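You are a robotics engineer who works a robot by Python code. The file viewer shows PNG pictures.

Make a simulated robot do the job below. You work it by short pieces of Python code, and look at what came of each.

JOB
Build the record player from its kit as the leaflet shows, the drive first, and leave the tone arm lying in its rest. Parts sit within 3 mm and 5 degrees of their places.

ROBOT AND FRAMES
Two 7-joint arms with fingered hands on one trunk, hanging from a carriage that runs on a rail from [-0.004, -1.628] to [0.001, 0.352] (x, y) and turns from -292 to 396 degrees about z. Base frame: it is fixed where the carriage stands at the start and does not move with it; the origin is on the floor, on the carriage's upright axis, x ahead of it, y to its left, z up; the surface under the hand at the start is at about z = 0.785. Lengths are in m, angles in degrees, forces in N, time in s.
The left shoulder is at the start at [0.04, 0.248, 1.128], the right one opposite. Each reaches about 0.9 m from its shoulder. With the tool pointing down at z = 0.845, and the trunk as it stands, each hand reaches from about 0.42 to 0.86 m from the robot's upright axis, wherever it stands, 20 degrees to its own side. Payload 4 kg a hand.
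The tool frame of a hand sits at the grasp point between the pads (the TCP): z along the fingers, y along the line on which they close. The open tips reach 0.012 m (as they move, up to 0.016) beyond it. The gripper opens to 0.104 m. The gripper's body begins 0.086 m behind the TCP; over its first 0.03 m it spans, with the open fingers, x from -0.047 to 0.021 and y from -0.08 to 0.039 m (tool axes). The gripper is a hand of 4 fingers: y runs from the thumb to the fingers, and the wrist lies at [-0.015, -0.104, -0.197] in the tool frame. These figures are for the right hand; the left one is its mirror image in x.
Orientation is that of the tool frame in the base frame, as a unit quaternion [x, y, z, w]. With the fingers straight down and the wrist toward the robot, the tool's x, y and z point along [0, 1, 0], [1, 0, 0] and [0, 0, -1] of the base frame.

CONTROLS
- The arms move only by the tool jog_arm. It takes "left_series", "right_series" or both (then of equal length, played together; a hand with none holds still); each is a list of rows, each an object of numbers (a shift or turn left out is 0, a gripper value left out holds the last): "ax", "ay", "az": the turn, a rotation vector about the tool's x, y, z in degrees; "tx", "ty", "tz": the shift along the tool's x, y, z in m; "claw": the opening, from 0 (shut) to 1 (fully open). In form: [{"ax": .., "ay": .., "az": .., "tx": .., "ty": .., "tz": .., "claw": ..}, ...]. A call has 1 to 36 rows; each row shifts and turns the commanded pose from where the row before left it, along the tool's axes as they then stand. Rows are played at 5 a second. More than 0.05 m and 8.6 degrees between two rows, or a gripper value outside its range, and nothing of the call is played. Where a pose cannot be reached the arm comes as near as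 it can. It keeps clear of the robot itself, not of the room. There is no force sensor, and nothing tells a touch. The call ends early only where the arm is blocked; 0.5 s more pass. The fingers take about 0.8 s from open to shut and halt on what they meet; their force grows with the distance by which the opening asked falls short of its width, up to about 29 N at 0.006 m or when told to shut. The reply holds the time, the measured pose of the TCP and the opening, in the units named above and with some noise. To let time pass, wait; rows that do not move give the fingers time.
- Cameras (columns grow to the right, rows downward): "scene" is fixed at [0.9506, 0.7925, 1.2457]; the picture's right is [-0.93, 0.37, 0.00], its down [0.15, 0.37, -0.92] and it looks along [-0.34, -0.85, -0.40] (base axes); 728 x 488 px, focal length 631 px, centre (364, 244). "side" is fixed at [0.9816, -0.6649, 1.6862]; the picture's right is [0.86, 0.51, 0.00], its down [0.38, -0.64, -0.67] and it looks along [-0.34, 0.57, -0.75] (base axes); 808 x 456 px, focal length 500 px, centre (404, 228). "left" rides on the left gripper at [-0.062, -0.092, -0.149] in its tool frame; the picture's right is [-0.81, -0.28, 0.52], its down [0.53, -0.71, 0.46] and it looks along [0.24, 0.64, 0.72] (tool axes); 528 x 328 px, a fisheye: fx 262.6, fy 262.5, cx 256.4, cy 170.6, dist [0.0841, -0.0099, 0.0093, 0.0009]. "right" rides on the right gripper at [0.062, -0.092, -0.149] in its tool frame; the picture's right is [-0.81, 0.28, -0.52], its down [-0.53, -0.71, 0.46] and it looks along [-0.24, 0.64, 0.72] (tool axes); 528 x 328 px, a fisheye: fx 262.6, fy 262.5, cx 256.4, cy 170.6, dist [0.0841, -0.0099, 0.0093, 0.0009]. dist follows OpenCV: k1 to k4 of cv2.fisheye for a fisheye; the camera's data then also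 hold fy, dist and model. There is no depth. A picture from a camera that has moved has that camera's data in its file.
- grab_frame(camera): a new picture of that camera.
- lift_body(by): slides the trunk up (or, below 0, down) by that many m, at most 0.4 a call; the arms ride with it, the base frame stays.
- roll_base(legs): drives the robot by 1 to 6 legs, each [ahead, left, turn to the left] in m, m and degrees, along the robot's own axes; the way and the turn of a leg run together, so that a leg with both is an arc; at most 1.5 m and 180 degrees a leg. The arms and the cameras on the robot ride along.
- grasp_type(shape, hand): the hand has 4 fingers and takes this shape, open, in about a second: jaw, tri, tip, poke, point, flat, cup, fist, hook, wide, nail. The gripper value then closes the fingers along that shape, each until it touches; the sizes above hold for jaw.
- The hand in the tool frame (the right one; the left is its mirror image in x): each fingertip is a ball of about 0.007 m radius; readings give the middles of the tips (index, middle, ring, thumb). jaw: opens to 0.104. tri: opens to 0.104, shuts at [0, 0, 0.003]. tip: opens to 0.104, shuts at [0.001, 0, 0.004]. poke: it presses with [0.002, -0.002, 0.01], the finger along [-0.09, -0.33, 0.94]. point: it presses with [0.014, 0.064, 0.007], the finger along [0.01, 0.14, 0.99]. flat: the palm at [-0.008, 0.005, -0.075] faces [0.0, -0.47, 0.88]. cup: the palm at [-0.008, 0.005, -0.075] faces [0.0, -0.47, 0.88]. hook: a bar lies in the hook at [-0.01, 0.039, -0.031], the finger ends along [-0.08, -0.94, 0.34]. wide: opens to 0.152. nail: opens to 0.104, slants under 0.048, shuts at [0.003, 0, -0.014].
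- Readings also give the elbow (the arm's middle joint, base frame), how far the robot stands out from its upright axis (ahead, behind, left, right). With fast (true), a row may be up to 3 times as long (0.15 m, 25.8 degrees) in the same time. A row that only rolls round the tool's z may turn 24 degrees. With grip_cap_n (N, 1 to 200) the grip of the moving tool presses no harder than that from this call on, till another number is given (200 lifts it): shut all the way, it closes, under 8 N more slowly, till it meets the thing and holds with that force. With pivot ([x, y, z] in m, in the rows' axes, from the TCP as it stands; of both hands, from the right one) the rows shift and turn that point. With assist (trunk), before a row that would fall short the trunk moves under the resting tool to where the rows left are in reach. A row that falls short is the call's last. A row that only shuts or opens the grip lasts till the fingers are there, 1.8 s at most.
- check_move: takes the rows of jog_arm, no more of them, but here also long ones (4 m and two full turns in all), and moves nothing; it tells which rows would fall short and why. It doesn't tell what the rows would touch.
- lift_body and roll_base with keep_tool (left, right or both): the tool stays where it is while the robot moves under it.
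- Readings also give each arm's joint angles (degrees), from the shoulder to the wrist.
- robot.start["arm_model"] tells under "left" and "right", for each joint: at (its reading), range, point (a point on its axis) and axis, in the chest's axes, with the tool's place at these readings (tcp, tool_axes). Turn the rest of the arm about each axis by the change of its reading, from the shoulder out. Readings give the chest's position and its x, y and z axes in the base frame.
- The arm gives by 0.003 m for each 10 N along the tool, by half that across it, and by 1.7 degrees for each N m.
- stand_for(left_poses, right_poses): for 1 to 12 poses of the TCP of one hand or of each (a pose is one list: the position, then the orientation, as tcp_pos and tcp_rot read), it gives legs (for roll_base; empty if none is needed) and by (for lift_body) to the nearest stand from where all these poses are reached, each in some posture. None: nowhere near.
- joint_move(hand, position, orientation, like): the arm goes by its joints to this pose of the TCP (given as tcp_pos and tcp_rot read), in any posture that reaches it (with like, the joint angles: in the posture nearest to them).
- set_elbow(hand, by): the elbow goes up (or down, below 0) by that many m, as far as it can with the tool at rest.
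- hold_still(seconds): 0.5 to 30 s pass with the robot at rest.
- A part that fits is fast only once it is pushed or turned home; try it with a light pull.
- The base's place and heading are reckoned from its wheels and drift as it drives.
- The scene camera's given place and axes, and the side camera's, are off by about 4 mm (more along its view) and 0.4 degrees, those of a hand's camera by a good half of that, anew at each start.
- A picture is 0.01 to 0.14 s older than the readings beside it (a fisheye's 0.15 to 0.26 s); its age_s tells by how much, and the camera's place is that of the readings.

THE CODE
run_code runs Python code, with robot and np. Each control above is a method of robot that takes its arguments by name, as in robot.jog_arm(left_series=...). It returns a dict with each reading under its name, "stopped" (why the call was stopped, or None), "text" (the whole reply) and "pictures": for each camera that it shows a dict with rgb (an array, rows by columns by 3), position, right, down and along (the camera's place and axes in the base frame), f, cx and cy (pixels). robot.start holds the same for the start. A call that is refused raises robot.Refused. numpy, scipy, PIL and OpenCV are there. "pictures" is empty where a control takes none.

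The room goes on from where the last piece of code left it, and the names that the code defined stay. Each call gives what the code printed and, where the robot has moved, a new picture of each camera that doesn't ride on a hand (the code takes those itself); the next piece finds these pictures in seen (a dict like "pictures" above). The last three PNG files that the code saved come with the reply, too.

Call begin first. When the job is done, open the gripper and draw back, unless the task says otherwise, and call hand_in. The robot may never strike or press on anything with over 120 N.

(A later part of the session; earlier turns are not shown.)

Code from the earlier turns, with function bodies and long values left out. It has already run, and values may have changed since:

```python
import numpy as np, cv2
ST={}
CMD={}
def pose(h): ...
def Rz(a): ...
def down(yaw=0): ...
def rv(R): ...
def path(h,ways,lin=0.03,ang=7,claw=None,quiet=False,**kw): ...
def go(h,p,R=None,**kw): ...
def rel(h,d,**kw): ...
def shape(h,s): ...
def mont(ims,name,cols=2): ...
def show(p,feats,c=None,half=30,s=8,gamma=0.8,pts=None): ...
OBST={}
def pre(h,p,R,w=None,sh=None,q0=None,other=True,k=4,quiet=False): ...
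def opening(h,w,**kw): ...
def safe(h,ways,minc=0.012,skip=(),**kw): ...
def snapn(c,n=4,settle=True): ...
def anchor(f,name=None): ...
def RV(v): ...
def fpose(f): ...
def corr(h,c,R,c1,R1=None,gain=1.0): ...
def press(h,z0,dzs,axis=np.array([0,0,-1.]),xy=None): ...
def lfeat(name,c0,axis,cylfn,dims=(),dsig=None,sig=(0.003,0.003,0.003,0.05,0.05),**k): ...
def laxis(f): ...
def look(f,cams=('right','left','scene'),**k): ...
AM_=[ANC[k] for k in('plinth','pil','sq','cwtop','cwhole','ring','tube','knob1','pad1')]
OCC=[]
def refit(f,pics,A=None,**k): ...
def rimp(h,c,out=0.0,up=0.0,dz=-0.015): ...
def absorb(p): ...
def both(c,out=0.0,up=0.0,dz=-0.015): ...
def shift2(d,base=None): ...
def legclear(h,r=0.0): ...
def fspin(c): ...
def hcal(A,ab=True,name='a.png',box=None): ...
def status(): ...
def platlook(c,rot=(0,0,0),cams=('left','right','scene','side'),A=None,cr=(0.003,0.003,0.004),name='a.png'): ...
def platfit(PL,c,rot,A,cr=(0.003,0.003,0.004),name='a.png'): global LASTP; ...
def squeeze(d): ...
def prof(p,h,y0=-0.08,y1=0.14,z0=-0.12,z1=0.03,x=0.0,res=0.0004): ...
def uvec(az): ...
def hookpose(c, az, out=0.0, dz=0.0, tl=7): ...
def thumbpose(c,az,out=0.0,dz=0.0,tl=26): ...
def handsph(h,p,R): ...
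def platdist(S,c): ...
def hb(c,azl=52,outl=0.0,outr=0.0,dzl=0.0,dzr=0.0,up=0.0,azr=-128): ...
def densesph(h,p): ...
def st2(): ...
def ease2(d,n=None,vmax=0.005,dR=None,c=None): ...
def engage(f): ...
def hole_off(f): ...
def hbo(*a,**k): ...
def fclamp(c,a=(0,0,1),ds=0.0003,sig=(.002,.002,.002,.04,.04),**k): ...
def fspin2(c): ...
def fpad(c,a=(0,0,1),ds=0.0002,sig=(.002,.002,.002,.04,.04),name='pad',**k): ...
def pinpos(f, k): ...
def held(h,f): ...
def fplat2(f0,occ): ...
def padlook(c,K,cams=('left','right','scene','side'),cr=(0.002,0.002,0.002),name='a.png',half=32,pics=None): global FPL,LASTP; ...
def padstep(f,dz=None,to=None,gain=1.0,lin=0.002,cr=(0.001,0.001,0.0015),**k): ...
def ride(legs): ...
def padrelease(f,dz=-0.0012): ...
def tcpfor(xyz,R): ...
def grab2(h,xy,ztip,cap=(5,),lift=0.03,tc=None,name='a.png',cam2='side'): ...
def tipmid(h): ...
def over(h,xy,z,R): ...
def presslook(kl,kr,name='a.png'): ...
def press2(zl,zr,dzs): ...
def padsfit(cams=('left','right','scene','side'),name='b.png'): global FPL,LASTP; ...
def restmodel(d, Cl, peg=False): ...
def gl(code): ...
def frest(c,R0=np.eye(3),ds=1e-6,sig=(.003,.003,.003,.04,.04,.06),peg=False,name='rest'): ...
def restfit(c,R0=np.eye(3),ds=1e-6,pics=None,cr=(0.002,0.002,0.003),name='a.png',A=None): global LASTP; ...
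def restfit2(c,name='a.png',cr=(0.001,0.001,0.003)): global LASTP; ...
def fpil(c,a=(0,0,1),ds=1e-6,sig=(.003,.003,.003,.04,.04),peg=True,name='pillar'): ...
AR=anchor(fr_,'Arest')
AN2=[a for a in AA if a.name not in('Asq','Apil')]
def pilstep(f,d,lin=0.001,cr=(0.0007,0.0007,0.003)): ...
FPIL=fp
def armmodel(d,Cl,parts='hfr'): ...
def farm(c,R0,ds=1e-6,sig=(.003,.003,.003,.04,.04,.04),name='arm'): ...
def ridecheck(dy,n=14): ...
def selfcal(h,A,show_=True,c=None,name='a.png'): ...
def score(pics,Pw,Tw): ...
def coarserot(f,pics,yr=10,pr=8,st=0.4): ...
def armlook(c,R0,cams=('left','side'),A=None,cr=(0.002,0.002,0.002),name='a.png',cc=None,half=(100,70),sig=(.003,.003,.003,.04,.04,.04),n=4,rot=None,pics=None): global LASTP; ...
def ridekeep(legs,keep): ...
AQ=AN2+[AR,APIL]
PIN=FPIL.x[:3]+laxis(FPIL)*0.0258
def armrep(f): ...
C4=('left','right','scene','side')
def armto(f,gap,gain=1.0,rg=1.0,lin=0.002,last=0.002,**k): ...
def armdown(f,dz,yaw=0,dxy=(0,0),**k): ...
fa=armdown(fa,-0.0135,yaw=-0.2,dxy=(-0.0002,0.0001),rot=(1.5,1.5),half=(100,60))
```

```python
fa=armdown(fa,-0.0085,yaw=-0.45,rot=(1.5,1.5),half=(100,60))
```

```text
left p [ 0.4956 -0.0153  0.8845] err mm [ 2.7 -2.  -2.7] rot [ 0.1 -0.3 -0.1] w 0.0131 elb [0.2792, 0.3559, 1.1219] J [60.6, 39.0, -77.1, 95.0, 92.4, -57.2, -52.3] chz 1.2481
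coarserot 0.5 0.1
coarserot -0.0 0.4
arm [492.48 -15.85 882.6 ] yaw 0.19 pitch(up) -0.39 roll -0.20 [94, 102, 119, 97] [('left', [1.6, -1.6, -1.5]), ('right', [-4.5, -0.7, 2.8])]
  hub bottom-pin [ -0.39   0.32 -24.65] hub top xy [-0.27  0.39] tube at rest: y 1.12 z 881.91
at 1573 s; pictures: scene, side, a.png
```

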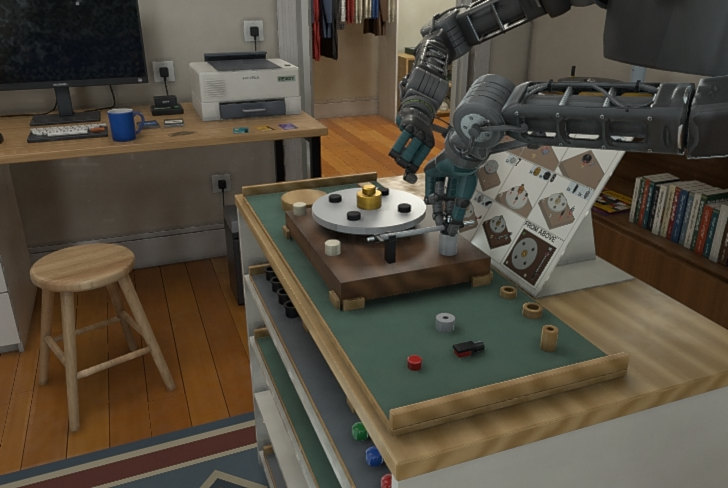

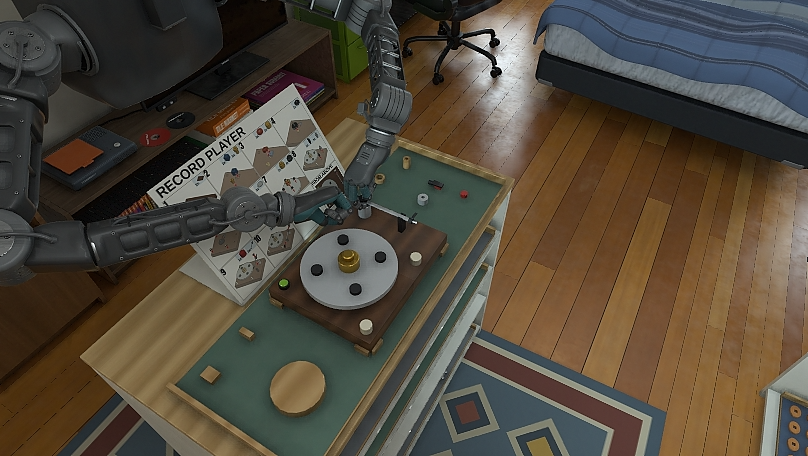

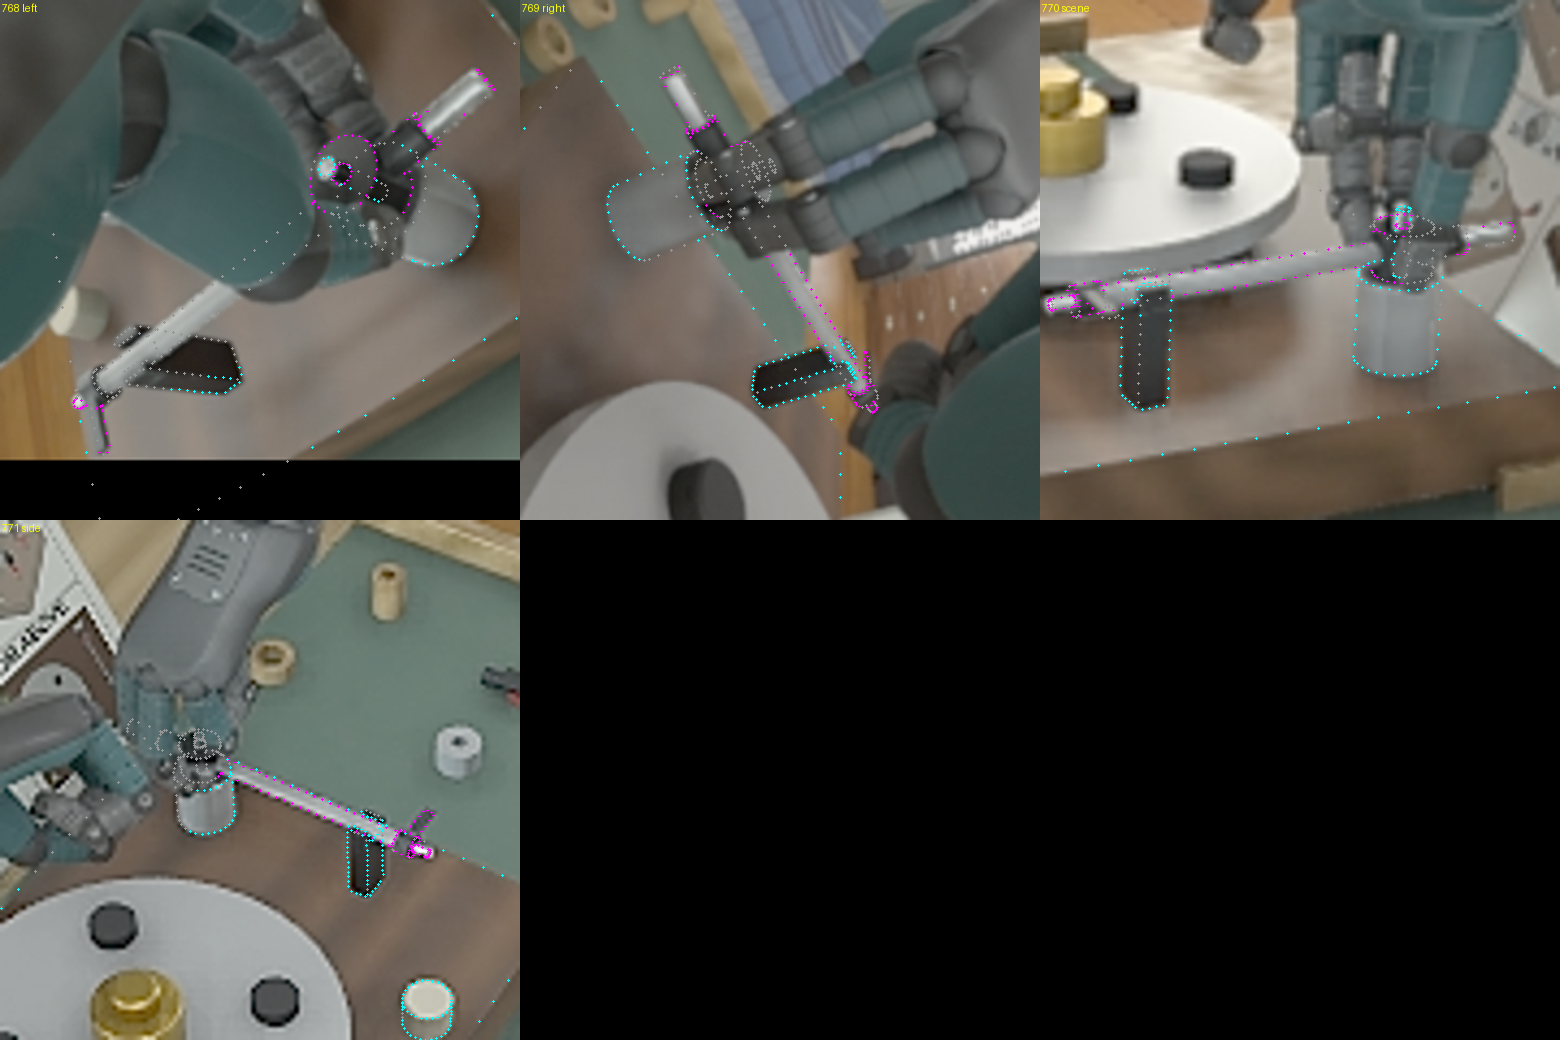

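```python
z0=CMD['left'][0].copy()
press('left',z0[2],(0.002,0.004,0.006,0.008))
go('left',z0-[0,0,0.0015],lin=0.002,quiet=True)
opening('left',0.024); opening('left',0.036)
rel('left',[0,0,0.012],lin=0.004,quiet=True); rel('left',[0,0,0.035],lin=0.01,quiet=True)
fa=armlook(np.r_[PIN[:2],0.8818],np.eye(3),cams=C4,A=AQ,cr=(0.001,0.001,0.002),rot=(1.5,1.5),half=(80,60),sig=(.003,.003,.003,.015,.02,.02)); armrep(fa)
```

```text
dz 2.0 err [ 1.4 -2.3 -0.5] fk [ 1.7 -1.5 -0.7] rot [ 0.1 -0.3 -0.1] tips [[-8.4, 13.8, 4.3], [8.3, 12.2, 2.5], [-0.6, -15.5, 3.6]] w 0.0134
dz 4.0 err [ 1.3 -2.4  1.3] fk [ 1.6 -1.6  0.7] rot [ 0.  -0.3 -0.1] tips [[-8.4, 13.8, 4.3], [8.3, 12.2, 2.5], [-0.6, -15.5, 3.6]] w 0.013
dz 6.0 err [ 1.1 -1.9  3.2] fk [ 1.7 -2.   2.7] rot [ 0.  -0.3 -0.1] tips [[-8.4, 13.8, 4.3], [8.3, 12.2, 2.5], [-0.6, -15.5, 3.6]] w 0.013
dz 8.0 err [ 1.2 -2.   4.8] fk [ 1.2 -2.3  3.9] rot [-0.2 -0.3 -0.2] tips [[-8.4, 13.8, 4.3], [8.8, 11.8, 2.8], [-0.6, -15.5, 3.6]] w 0.013
left width 0.0235 tips [[-0.0084, 0.0186, 0.0041], [0.0096, 0.0197, 0.0035], [0.0244, -0.0067, -0.0564], [0.0006, -0.0213, 0.003]] None
left width 0.0353 tips [[-0.0093, 0.0255, 0.0043], [0.0099, 0.0249, 0.0044], [0.0254, -0.0072, -0.0545], [-0.0003, -0.0268, 0.0042]] None
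coarserot 0.5 0.1
coarserot -0.4 0.2
arm [492.37 -15.64 882.08] yaw 0.05 pitch(up) -0.13 roll 0.33 [121, 160, 147, 140] [('left', [0.9, -2.3, -2.1]), ('right', [-4.7, -1.0, 3.1])]
  hub bottom-pin [ -0.46   0.61 -25.18] hub top xy [-0.42  0.51] tube at rest: y 1.08 z 881.86
at 1585 s; pictures: scene, side, a.png
```

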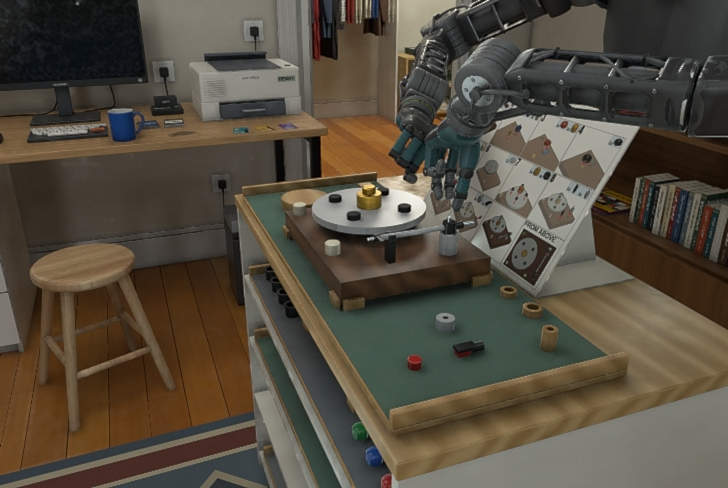

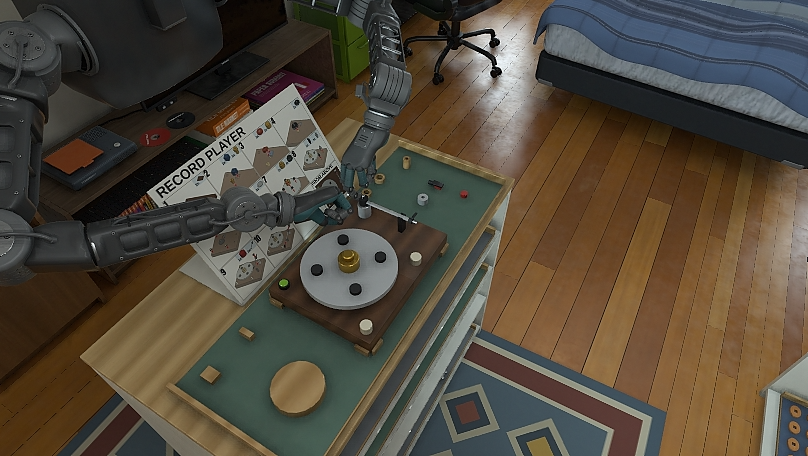

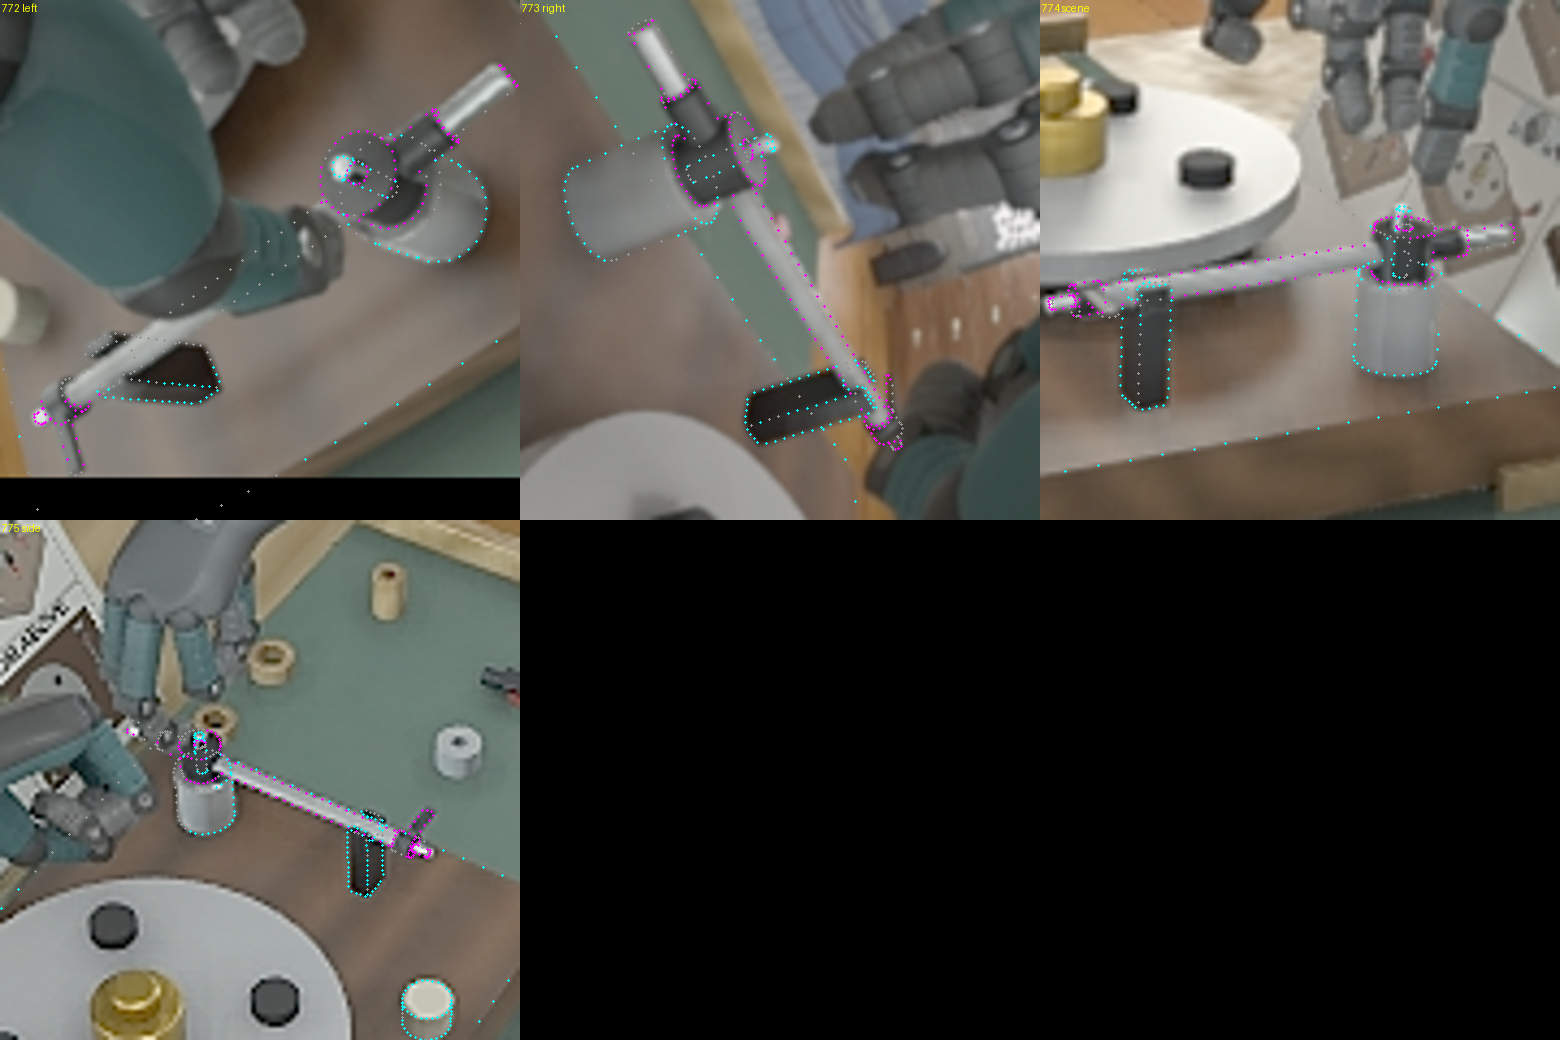

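```python
FARM=fa; AARM=anchor(fa,'Aarm')
OBST['hub']=(PIN[0],PIN[1],0.011,0.87,0.891)
for i,x in enumerate(np.arange(0.452,0.632,0.012)): OBST['tube%d'%i]=(x,-0.016,0.006,0.876,0.888)
OBST['lift']=(0.617,0.0,0.009,0.878,0.886)
safe('left',[([0.50,0.03,0.96],None),([0.62,0.17,0.94],down(-35))],minc=0.015,lin=0.025,ang=5)
shape('left','nail'); opening('left',0.06); opening('left',0.04); opening('left',0.029)
R=down(-35); ocap=OBST.pop('cap')
pre('left',tcpfor(PIN+[0,0,0.0],R),R,k=6)
safe('left',[(tcpfor([0.6508,0.1964,0.90],R),R),(tcpfor([0.6508,0.1964,0.832],R),R,0.012)],minc=0.01,lin=0.025,ang=5)
CAPD=[0.009,0.011]
def fcap(c,a=(0,0,1),ds=0.0002,sig=(.002,.002,.002,.04,.04),name='cap',**k):
    return lfeat(name,c,a,lambda d:[(d[0],-d[1],0)],dims=CAPD,dsig=[ds]*2,sig=sig,**k)
OCC[:]=[]; AM2=[a for a in AM_ if a.name not in('Asq','Apil')]; print([a.name for a in AM2])
fc=fcap([0.6508,0.1964,0.8065],ds=0.0006,sig=(.003,.003,.001,.01,.01))
look(fc,cams=('left','side','scene'),A=AM2,cr=(0.003,0.003,0.001),half=36)
```

```text
path left ikerr 0.0000 [ 64.  53. -72.  90.  75. -50.  -1.] pillarpin 29, hub 35, tube3 38, tube2 38
left p [0.6204 0.1674 0.9361] err mm [ 0.4 -2.6 -3.9] rot [0. 0. 0.] w 0.0353 elb [0.2404, 0.4132, 1.1638] J [65.5, 53.1, -73.5, 89.9, 75.6, -49.5, -0.2] chz 1.2471
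left nail 0.1039 [[-0.0005, 0.0591, 0.0021], [0.0092, -0.0046, -0.0437], [0.0254, -0.0072, -0.0545], [-0.0001, -0.0588, 0.0024]] None
left width 0.0612 tips [[-0.0003, 0.0373, -0.004], [0.0094, -0.0037, -0.047], [0.0254, -0.0072, -0.0545], [0.0, -0.0373, -0.0052]] None
left width 0.0413 tips [[-0.0014, 0.028, -0.0137], [0.0094, -0.0037, -0.047], [0.0254, -0.0072, -0.0545], [-0.0021, -0.0275, -0.0152]] None
left width 0.0298 tips [[-0.0028, 0.0219, -0.0145], [0.0094, -0.0037, -0.047], [0.0254, -0.0072, -0.0545], [-0.0021, -0.0235, -0.0149]] None
pre left [ 53.  42. -75. 112.  40. -59.  37.] err 0.0000 0.0 | tube2 3, tube5 4, hub 4, tube1 6, tube4 7, tube3 7
path left ikerr 0.0000 [ 57.  44. -74.  68.  82. -39. -18.] mat 27, head 29, table 37, rail 57
left p [0.6546 0.1946 0.8168] err mm [ 2.1 -3.3 -0.7] rot [ 0.   0.  -0.1] w 0.0298 elb [0.2605, 0.3762, 1.1172] J [57.3, 43.5, -74.2, 68.1, 81.7, -38.6, -17.7] chz 1.2476
['Aplinth', 'Acwtop', 'Acwhole', 'Aring', 'Atube']
coarse [ 0.   0.  -0.7]
cap [650.85 196.47 805.16] axis [-0.0001 -0.0052  1.    ] dims [ 8.84 10.31] n [38, 46, 53]
dpose [('left', [1.0, -3.2, -2.0, 1.9, -1.1, 0.3])]
at 1597 s; pictures: scene, side, a.png
```

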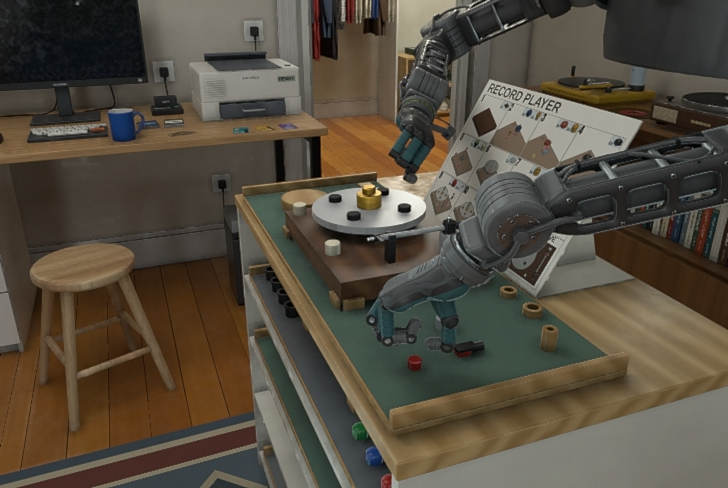

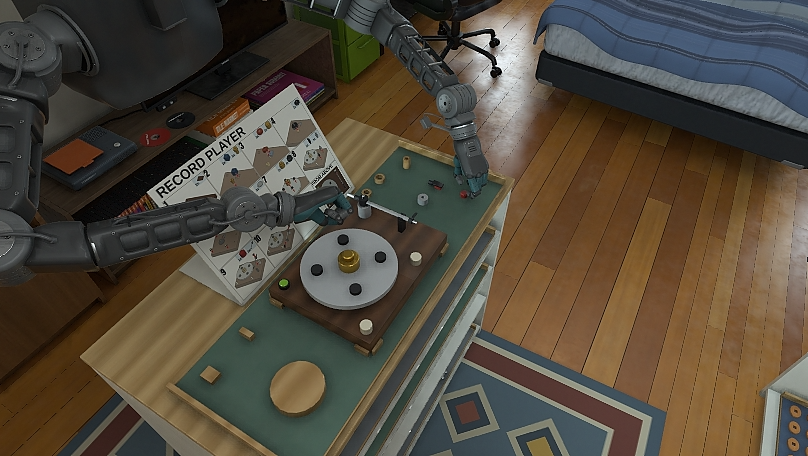

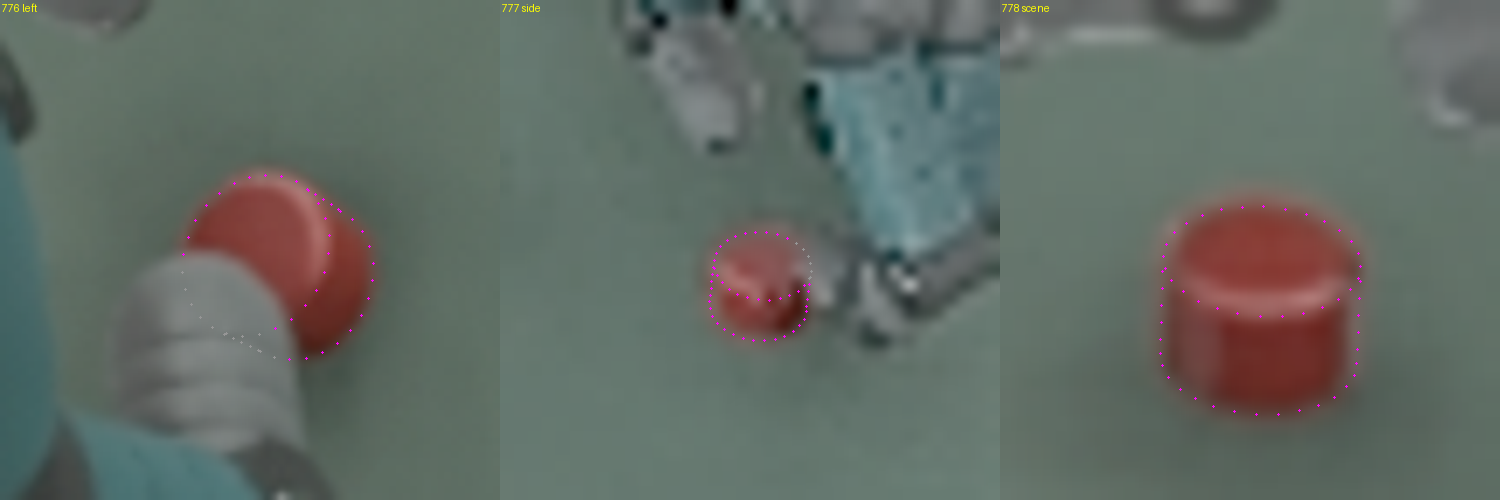

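```python
CAPD=[0.009,0.0108]
absorb(LASTP[0])
grab2('left',(0.65085-0.0005,0.19647+0.0004),0.7955+0.0066)
c=CMD['left'][0]+CMD['left'][1]@np.array([-0.0025,0.0003,-0.018])
fc=fcap(c,sig=(.002,.001,.002,.2,.2))
look(fc,cams=('left','side','scene'),A=AM2,cr=(0.002,0.002,0.002),half=36,name='b.png'); HOFF=held('left',fc); print(HOFF)
```

```text
left p [0.6507 0.1984 0.788 ] err mm [-1.3 -0.   0.4] rot [-0.1  0.1 -0.1] w 0.0298 elb [0.2553, 0.3661, 1.104] J [54.9, 41.7, -73.5, 64.4, 83.0, -36.5, -21.4] chz 1.2476
left width 0.0128 tips [[-0.0021, 0.0128, -0.0138], [0.0095, -0.003, -0.0519], [0.0248, -0.0074, -0.0602], [-0.0034, -0.0147, -0.0151]] None
left p [0.652  0.1982 0.8174] err mm [-0.  -0.2 -0.2] rot [ 0.   0.  -0.1] w 0.0128 elb [0.256, 0.3777, 1.1132] J [56.6, 44.0, -73.0, 68.7, 81.3, -39.1, -18.0] chz 1.248
0.0128 [[-0.0021, 0.0128, -0.0138], [0.0086, -0.0026, -0.0567], [0.025, -0.005, -0.064], [-0.0034, -0.0147, -0.0151]]
coarse [ 0.  -0.7 -0.7]
cap [650.87 195.57 834.71] axis [-0.0184 -0.0057  0.9998] dims [ 8.62 10.83] n [32, 27, 22]
dpose [('left', [0.2, 0.6, -0.5, 1.2, -0.7, -1.8])]
[-0.003   0.0007 -0.0171]
at 1604 s; pictures: scene, side, a.png, b.png
```

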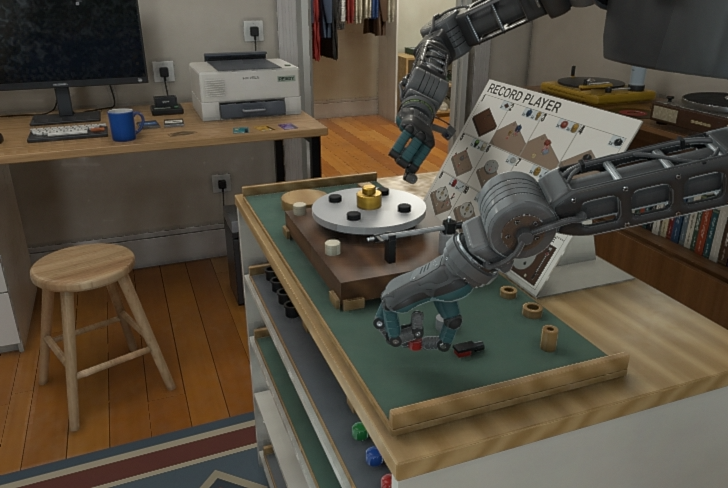

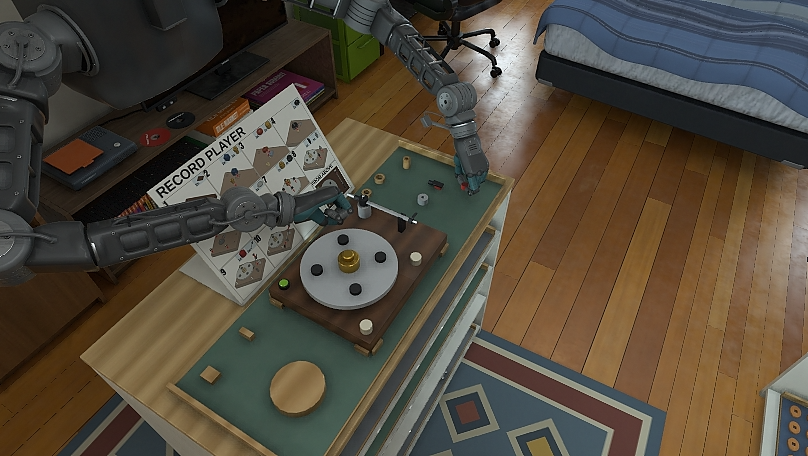

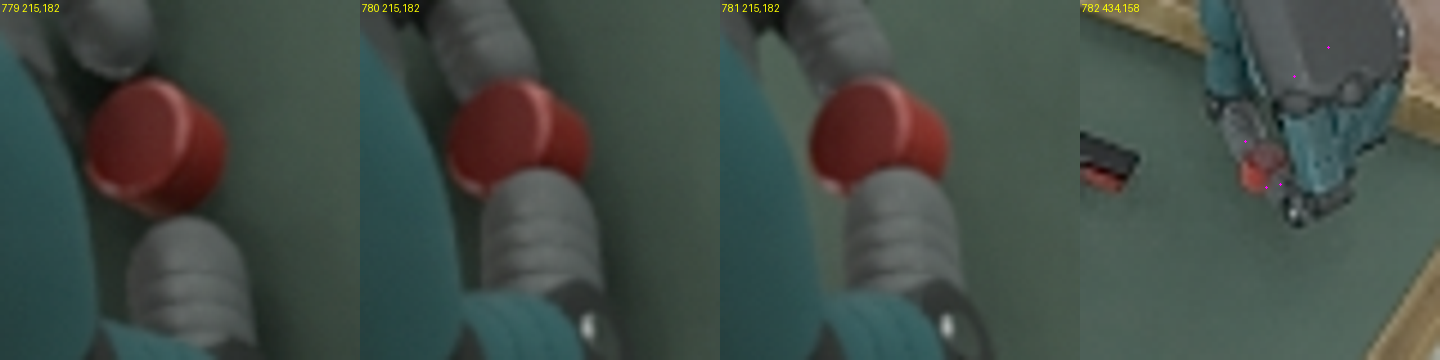

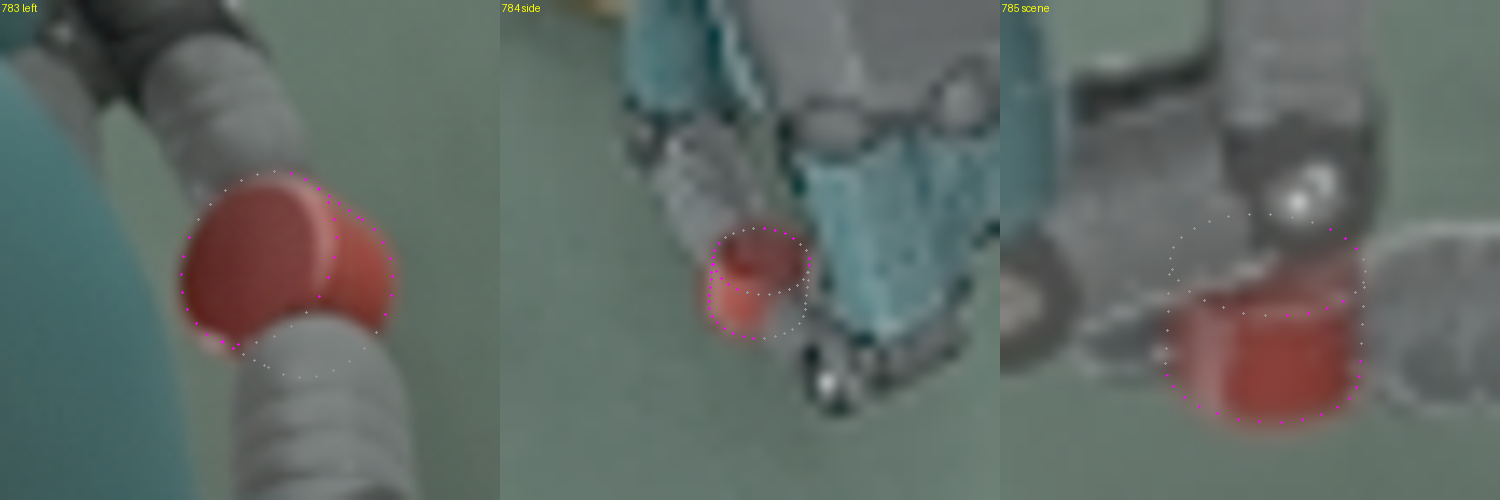

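```python
R=down(-50); tgt=PIN+[0,0,CAPD[1]+0.010]-R@HOFF
pre('left',PIN+[0,0,0.0035]-R@HOFF,R,k=7,w=0.029)
safe('left',[([0.65,0.197,0.925],CMD['left'][1]),([0.52,0.05,0.925],R),([tgt[0],tgt[1],0.925],R),(tgt,R,0.005)],minc=0.006,lin=0.015,ang=3)
OCC[:]=[(0.5636,-0.1783,0.103,0.858,0.874)]
AQ2=AN2+[AR,AARM,anchor(lfeat('pilb',FPIL.x[:3],laxis(FPIL),[(0.015,-0.0336,0)],skip=[(0,1)]),'Apilb'),anchor(lfeat('pinb',FPIL.x[:3],laxis(FPIL),[(0.0027,0.019,0.0258)],skip=[(0,0)]),'Apin')]
def caplook(c,cr=(0.002,0.002,0.002),A=None):
    f=fcap(c,sig=(.002,.002,.002,.05,.05))
    look(f,cams=C4,A=AQ2 if A is None else A,cr=cr,half=30,c=(c+PIN)/2-[0,0,0.004]); b=f.x[:3]-laxis(f)*f.x[6]
    print('  bottom-pin',np.round((b-PIN)*1000,2),'top-pin',np.round((f.x[:2]-PIN[:2])*1000,2)); f.off=(b+f.x[:3])/2-PIN; f.off[2]=(b-PIN)[2]; return f
fc=caplook(CMD['left'][0]+R@HOFF,cr=(0.003,0.003,0.003))
```

```text
pre left [ 53.  43. -74. 109.  53. -53.  15.] err 0.0000 0.0 | hub 4, tube5 7, tube4 7, tube2 8, tube3 9, pillarpin 9, tube1 12
path left ikerr 0.0000 [ 59.  44. -78. 110.  56. -52.  18.] pillarpin 12, hub 17, tube4 20, tube3 21
left p [ 0.4939 -0.0139  0.9015] err mm [-0.8 -0.1 -0.4] rot [-0.3  0.  -0. ] w 0.0135 elb [0.2612, 0.381, 1.1319] J [60.5, 44.7, -79.6, 110.3, 56.3, -51.0, 17.9] chz 1.2476
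coarse [-2.8  1.4  1.4]
cap [489.78 -14.54 920.58] axis [ 0.0477 -0.0233  0.9986] dims [ 8.7  10.68] n [31, 28, 30, 14]
dpose [('left', [-1.8, 1.4, -0.4, -3.7, 0.0, -2.1]), ('right', [-4.7, -0.9, 3.0, 3.0, 2.8, 0.5])]
  bottom-pin [-3.55  1.92 11.66] top-pin [-3.04  1.67]
at 1611 s; pictures: scene, side, a.png
```

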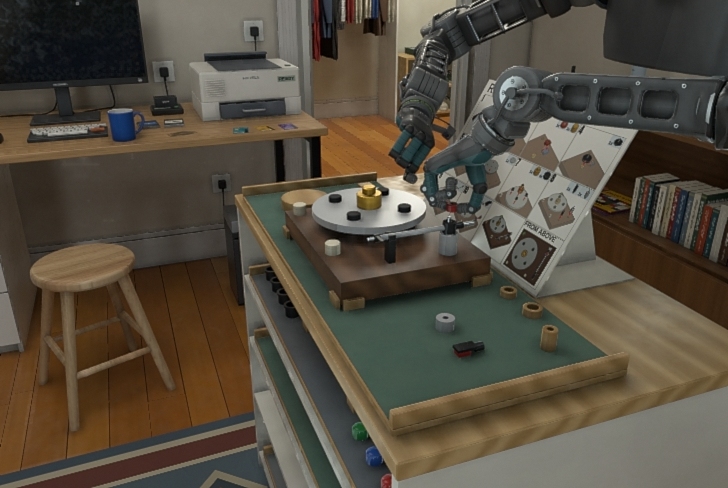

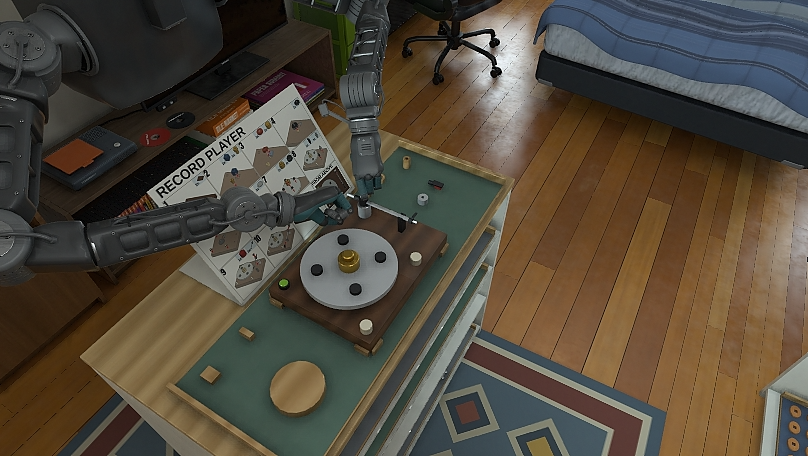

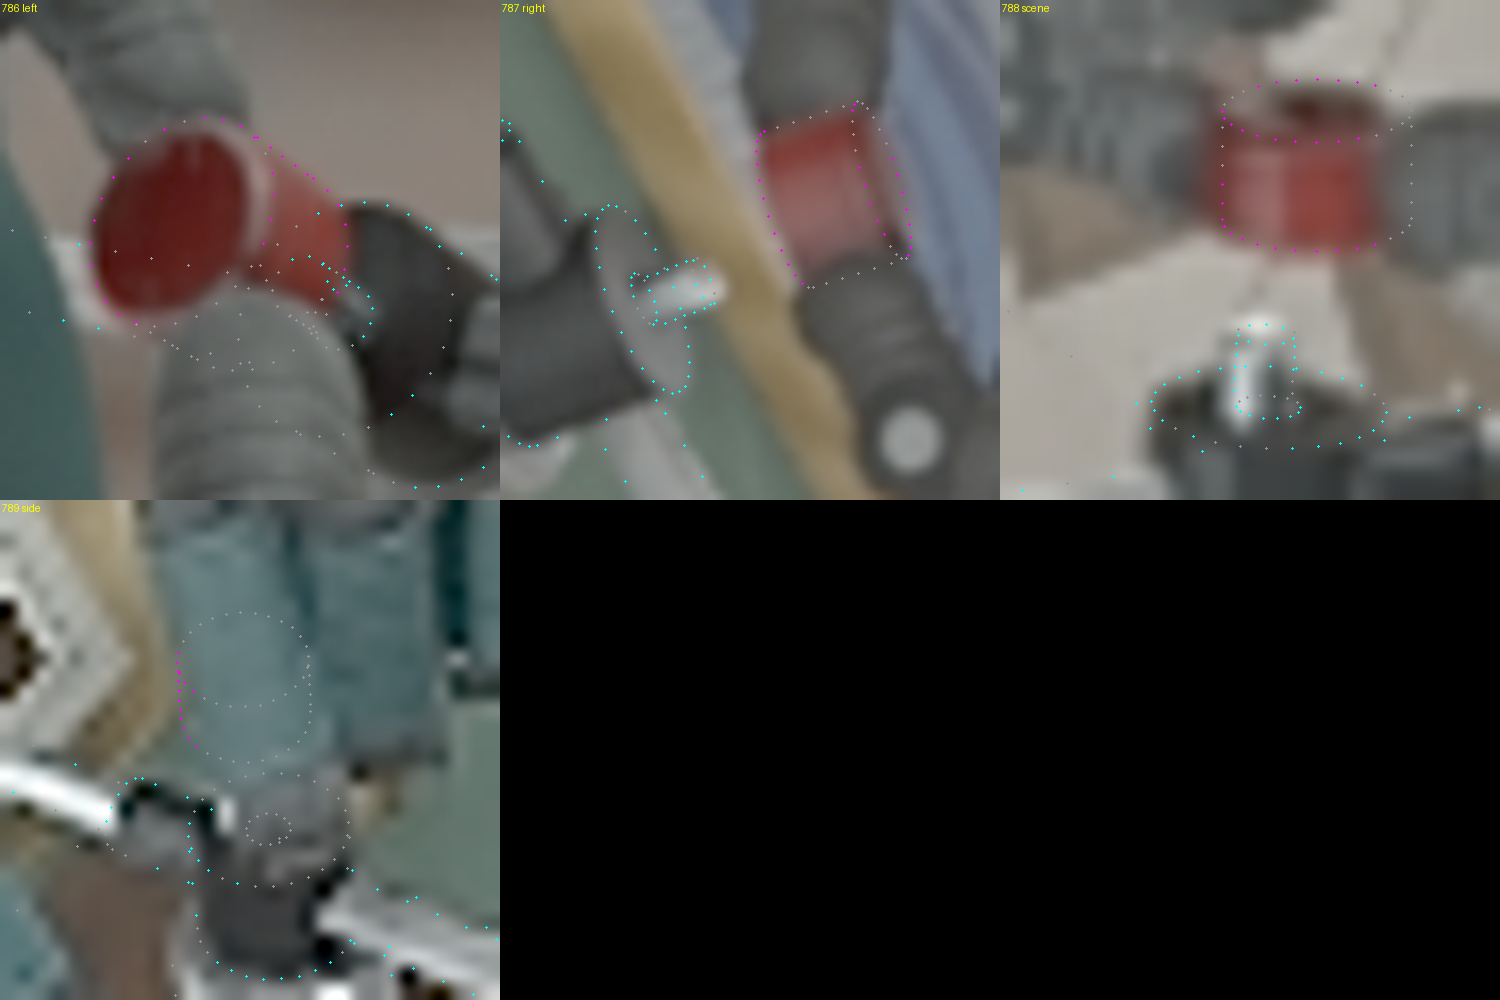

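```python
def caplook(c,cr=(0.002,0.002,0.002),A=None):
    f=fcap(c,sig=(.002,.002,.002,.05,.05))
    P=[snapn(cm,4,settle=(i==0)) for i,cm in enumerate(('left','right','scene'))]
    refit(f,P[:2],A=AQ2 if A is None else A,cr=cr,name=None); b=f.x[:3]-laxis(f)*f.x[6]
    mont([show(p,[f,AQ2[-1]],c=(c+PIN)/2-[0,0,0.004],half=28 if p['cam']!='scene' else 14,s=9 if p['cam']!='scene' else 18,gamma=0.7) for p in P],'a.png',3)
    print('  bottom-pin',np.round((b-PIN)*1000,2),'top-pin',np.round((f.x[:2]-PIN[:2])*1000,2)); f.off=(b+f.x[:3])/2-PIN; f.off[2]=(b-PIN)[2]; return f
def capstep(f,dz=None,to=None,gain=1.0,lin=0.002,cr=(0.001,0.001,0.0015),**k):
    d=np.r_[-f.off[:2]*gain,dz if dz is not None else to-f.off[2]]
    if gain: rel('left',[d[0],d[1],0],lin=0.002,quiet=True)
    rel('left',[0,0,d[2]],lin=lin,quiet=True)
    return caplook(f.x[:3]+d,cr=cr,**k)
fc=capstep(fc,to=0.005)
```

```text
coarse [0.  0.7 1.4]
cap [492.72 -16.   916.08] axis [0.0228 0.009  0.9997] dims [ 8.5  11.22] n [32, 30]
dpose [('left', [-1.4, 1.5, 0.7, -3.3, 0.8, -2.2]), ('right', [-4.6, -1.0, 3.1, 3.1, 3.3, 0.2])]
  bottom-pin [-0.35  0.1   6.6 ] top-pin [-0.1   0.21]
at 1613 s; pictures: scene, side, a.png
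```

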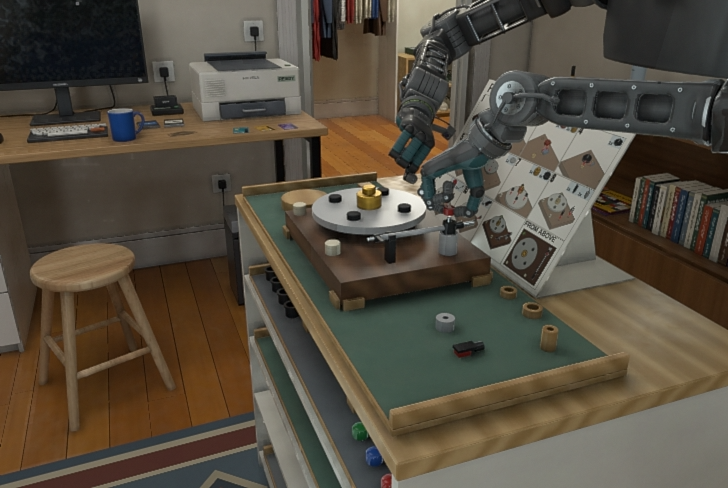

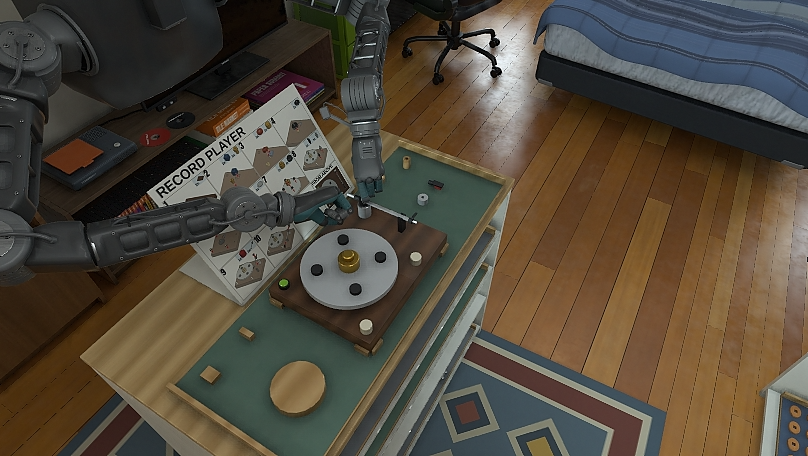

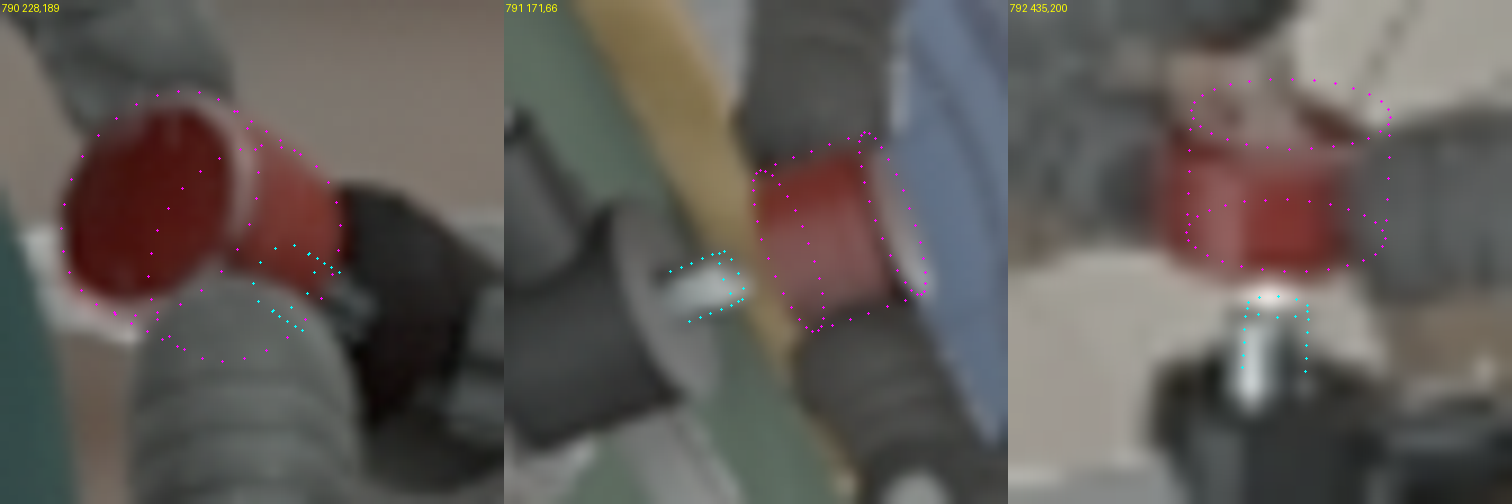

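```python
AQ3=AQ2[:-1]
fc=capstep(fc,dz=-0.0085,gain=0.5,lin=0.001,A=AQ3,cr=(0.001,0.001,0.003)); print(np.round((pose('left')[0]-CMD['left'][0])*1000,1),ST['left_width'])
```

```text
coarse [ 0.   0.7 -0.7]
cap [493.07 -15.61 906.57] axis [0.0708 0.0727 0.9948] dims [ 8.61 11.14] n [29, 22]
dpose [('left', [-1.7, 1.9, -0.3, -3.2, -0.2, -1.8]), ('right', [-4.6, -1.0, 3.2, 2.7, 3.2, 0.5])]
  bottom-pin [-0.53 -0.21 -2.76] top-pin [0.26 0.6 ]
[-0.4  1.7 -1. ] 0.0136
at 1616 s; pictures: scene, side, a.png
```

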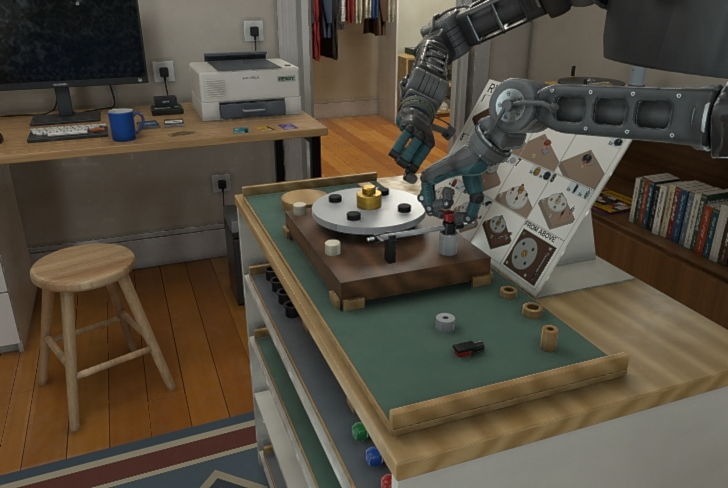

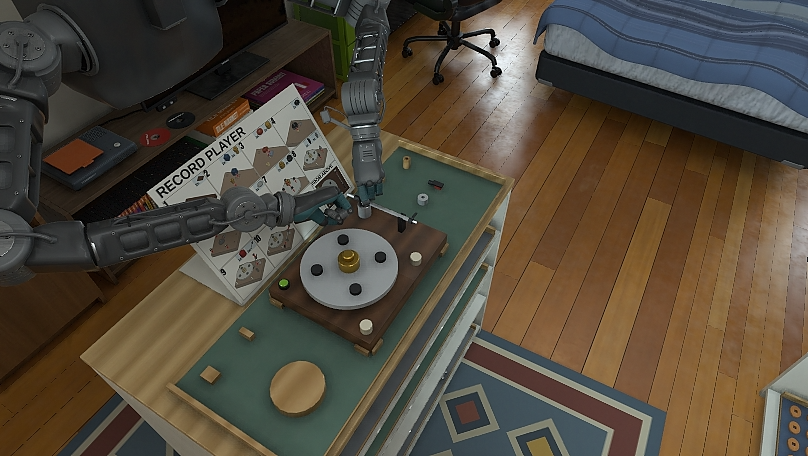

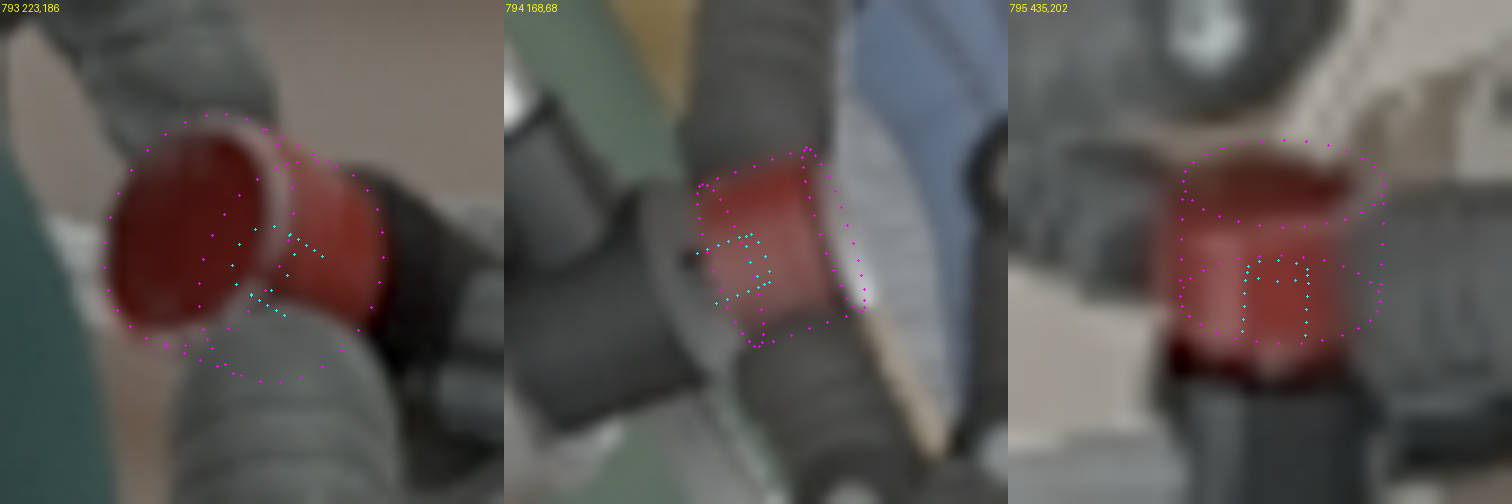

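```python
rel('left',[0,-0.0003,-0.0042],lin=0.001); print(ST['left_fingertips'])
opening('left',0.018); opening('left',0.028)
rel('left',[0,0,0.02],lin=0.004,quiet=True)
fc=caplook(np.r_[PIN[:2],0.9025],A=AQ3,cr=(0.001,0.001,0.003))
```

```text
left p [ 0.4972 -0.0155  0.884 ] err mm [-0.9  0.5  1.4] rot [-0.4  0.1 -0.1] w 0.0128 elb [0.2601, 0.3767, 1.1202] J [59.0, 43.7, -80.2, 108.2, 54.9, -49.4, 17.4] chz 1.2477
[[-0.0042, 0.0128, -0.0136], [0.0086, -0.0026, -0.0567], [0.025, -0.005, -0.064], [-0.0035, -0.0146, -0.0157]]
left width 0.0191 tips [[-0.0025, 0.0154, -0.0141], [0.0086, -0.0026, -0.0567], [0.025, -0.005, -0.064], [-0.0033, -0.018, -0.0163]] None
left width 0.029 tips [[-0.003, 0.0205, -0.0138], [0.009, -0.0033, -0.0474], [0.0249, -0.0067, -0.0549], [-0.0021, -0.022, -0.0148]] None
coarse [ 0.7  0.  -1.4]
cap [493.06 -16.34 901.46] axis [ 0.0175 -0.0104  0.9998] dims [ 8.85 10.91] n [34, 47]
dpose [('left', [-1.8, 1.5, -0.3, -4.7, 0.3, -2.4]), ('right', [-4.5, -0.6, 2.7, 3.1, 0.9, -0.2])]
  bottom-pin [ 0.06 -0.02 -7.7 ] top-pin [ 0.25 -0.14]
at 1622 s; pictures: scene, side, a.png
```

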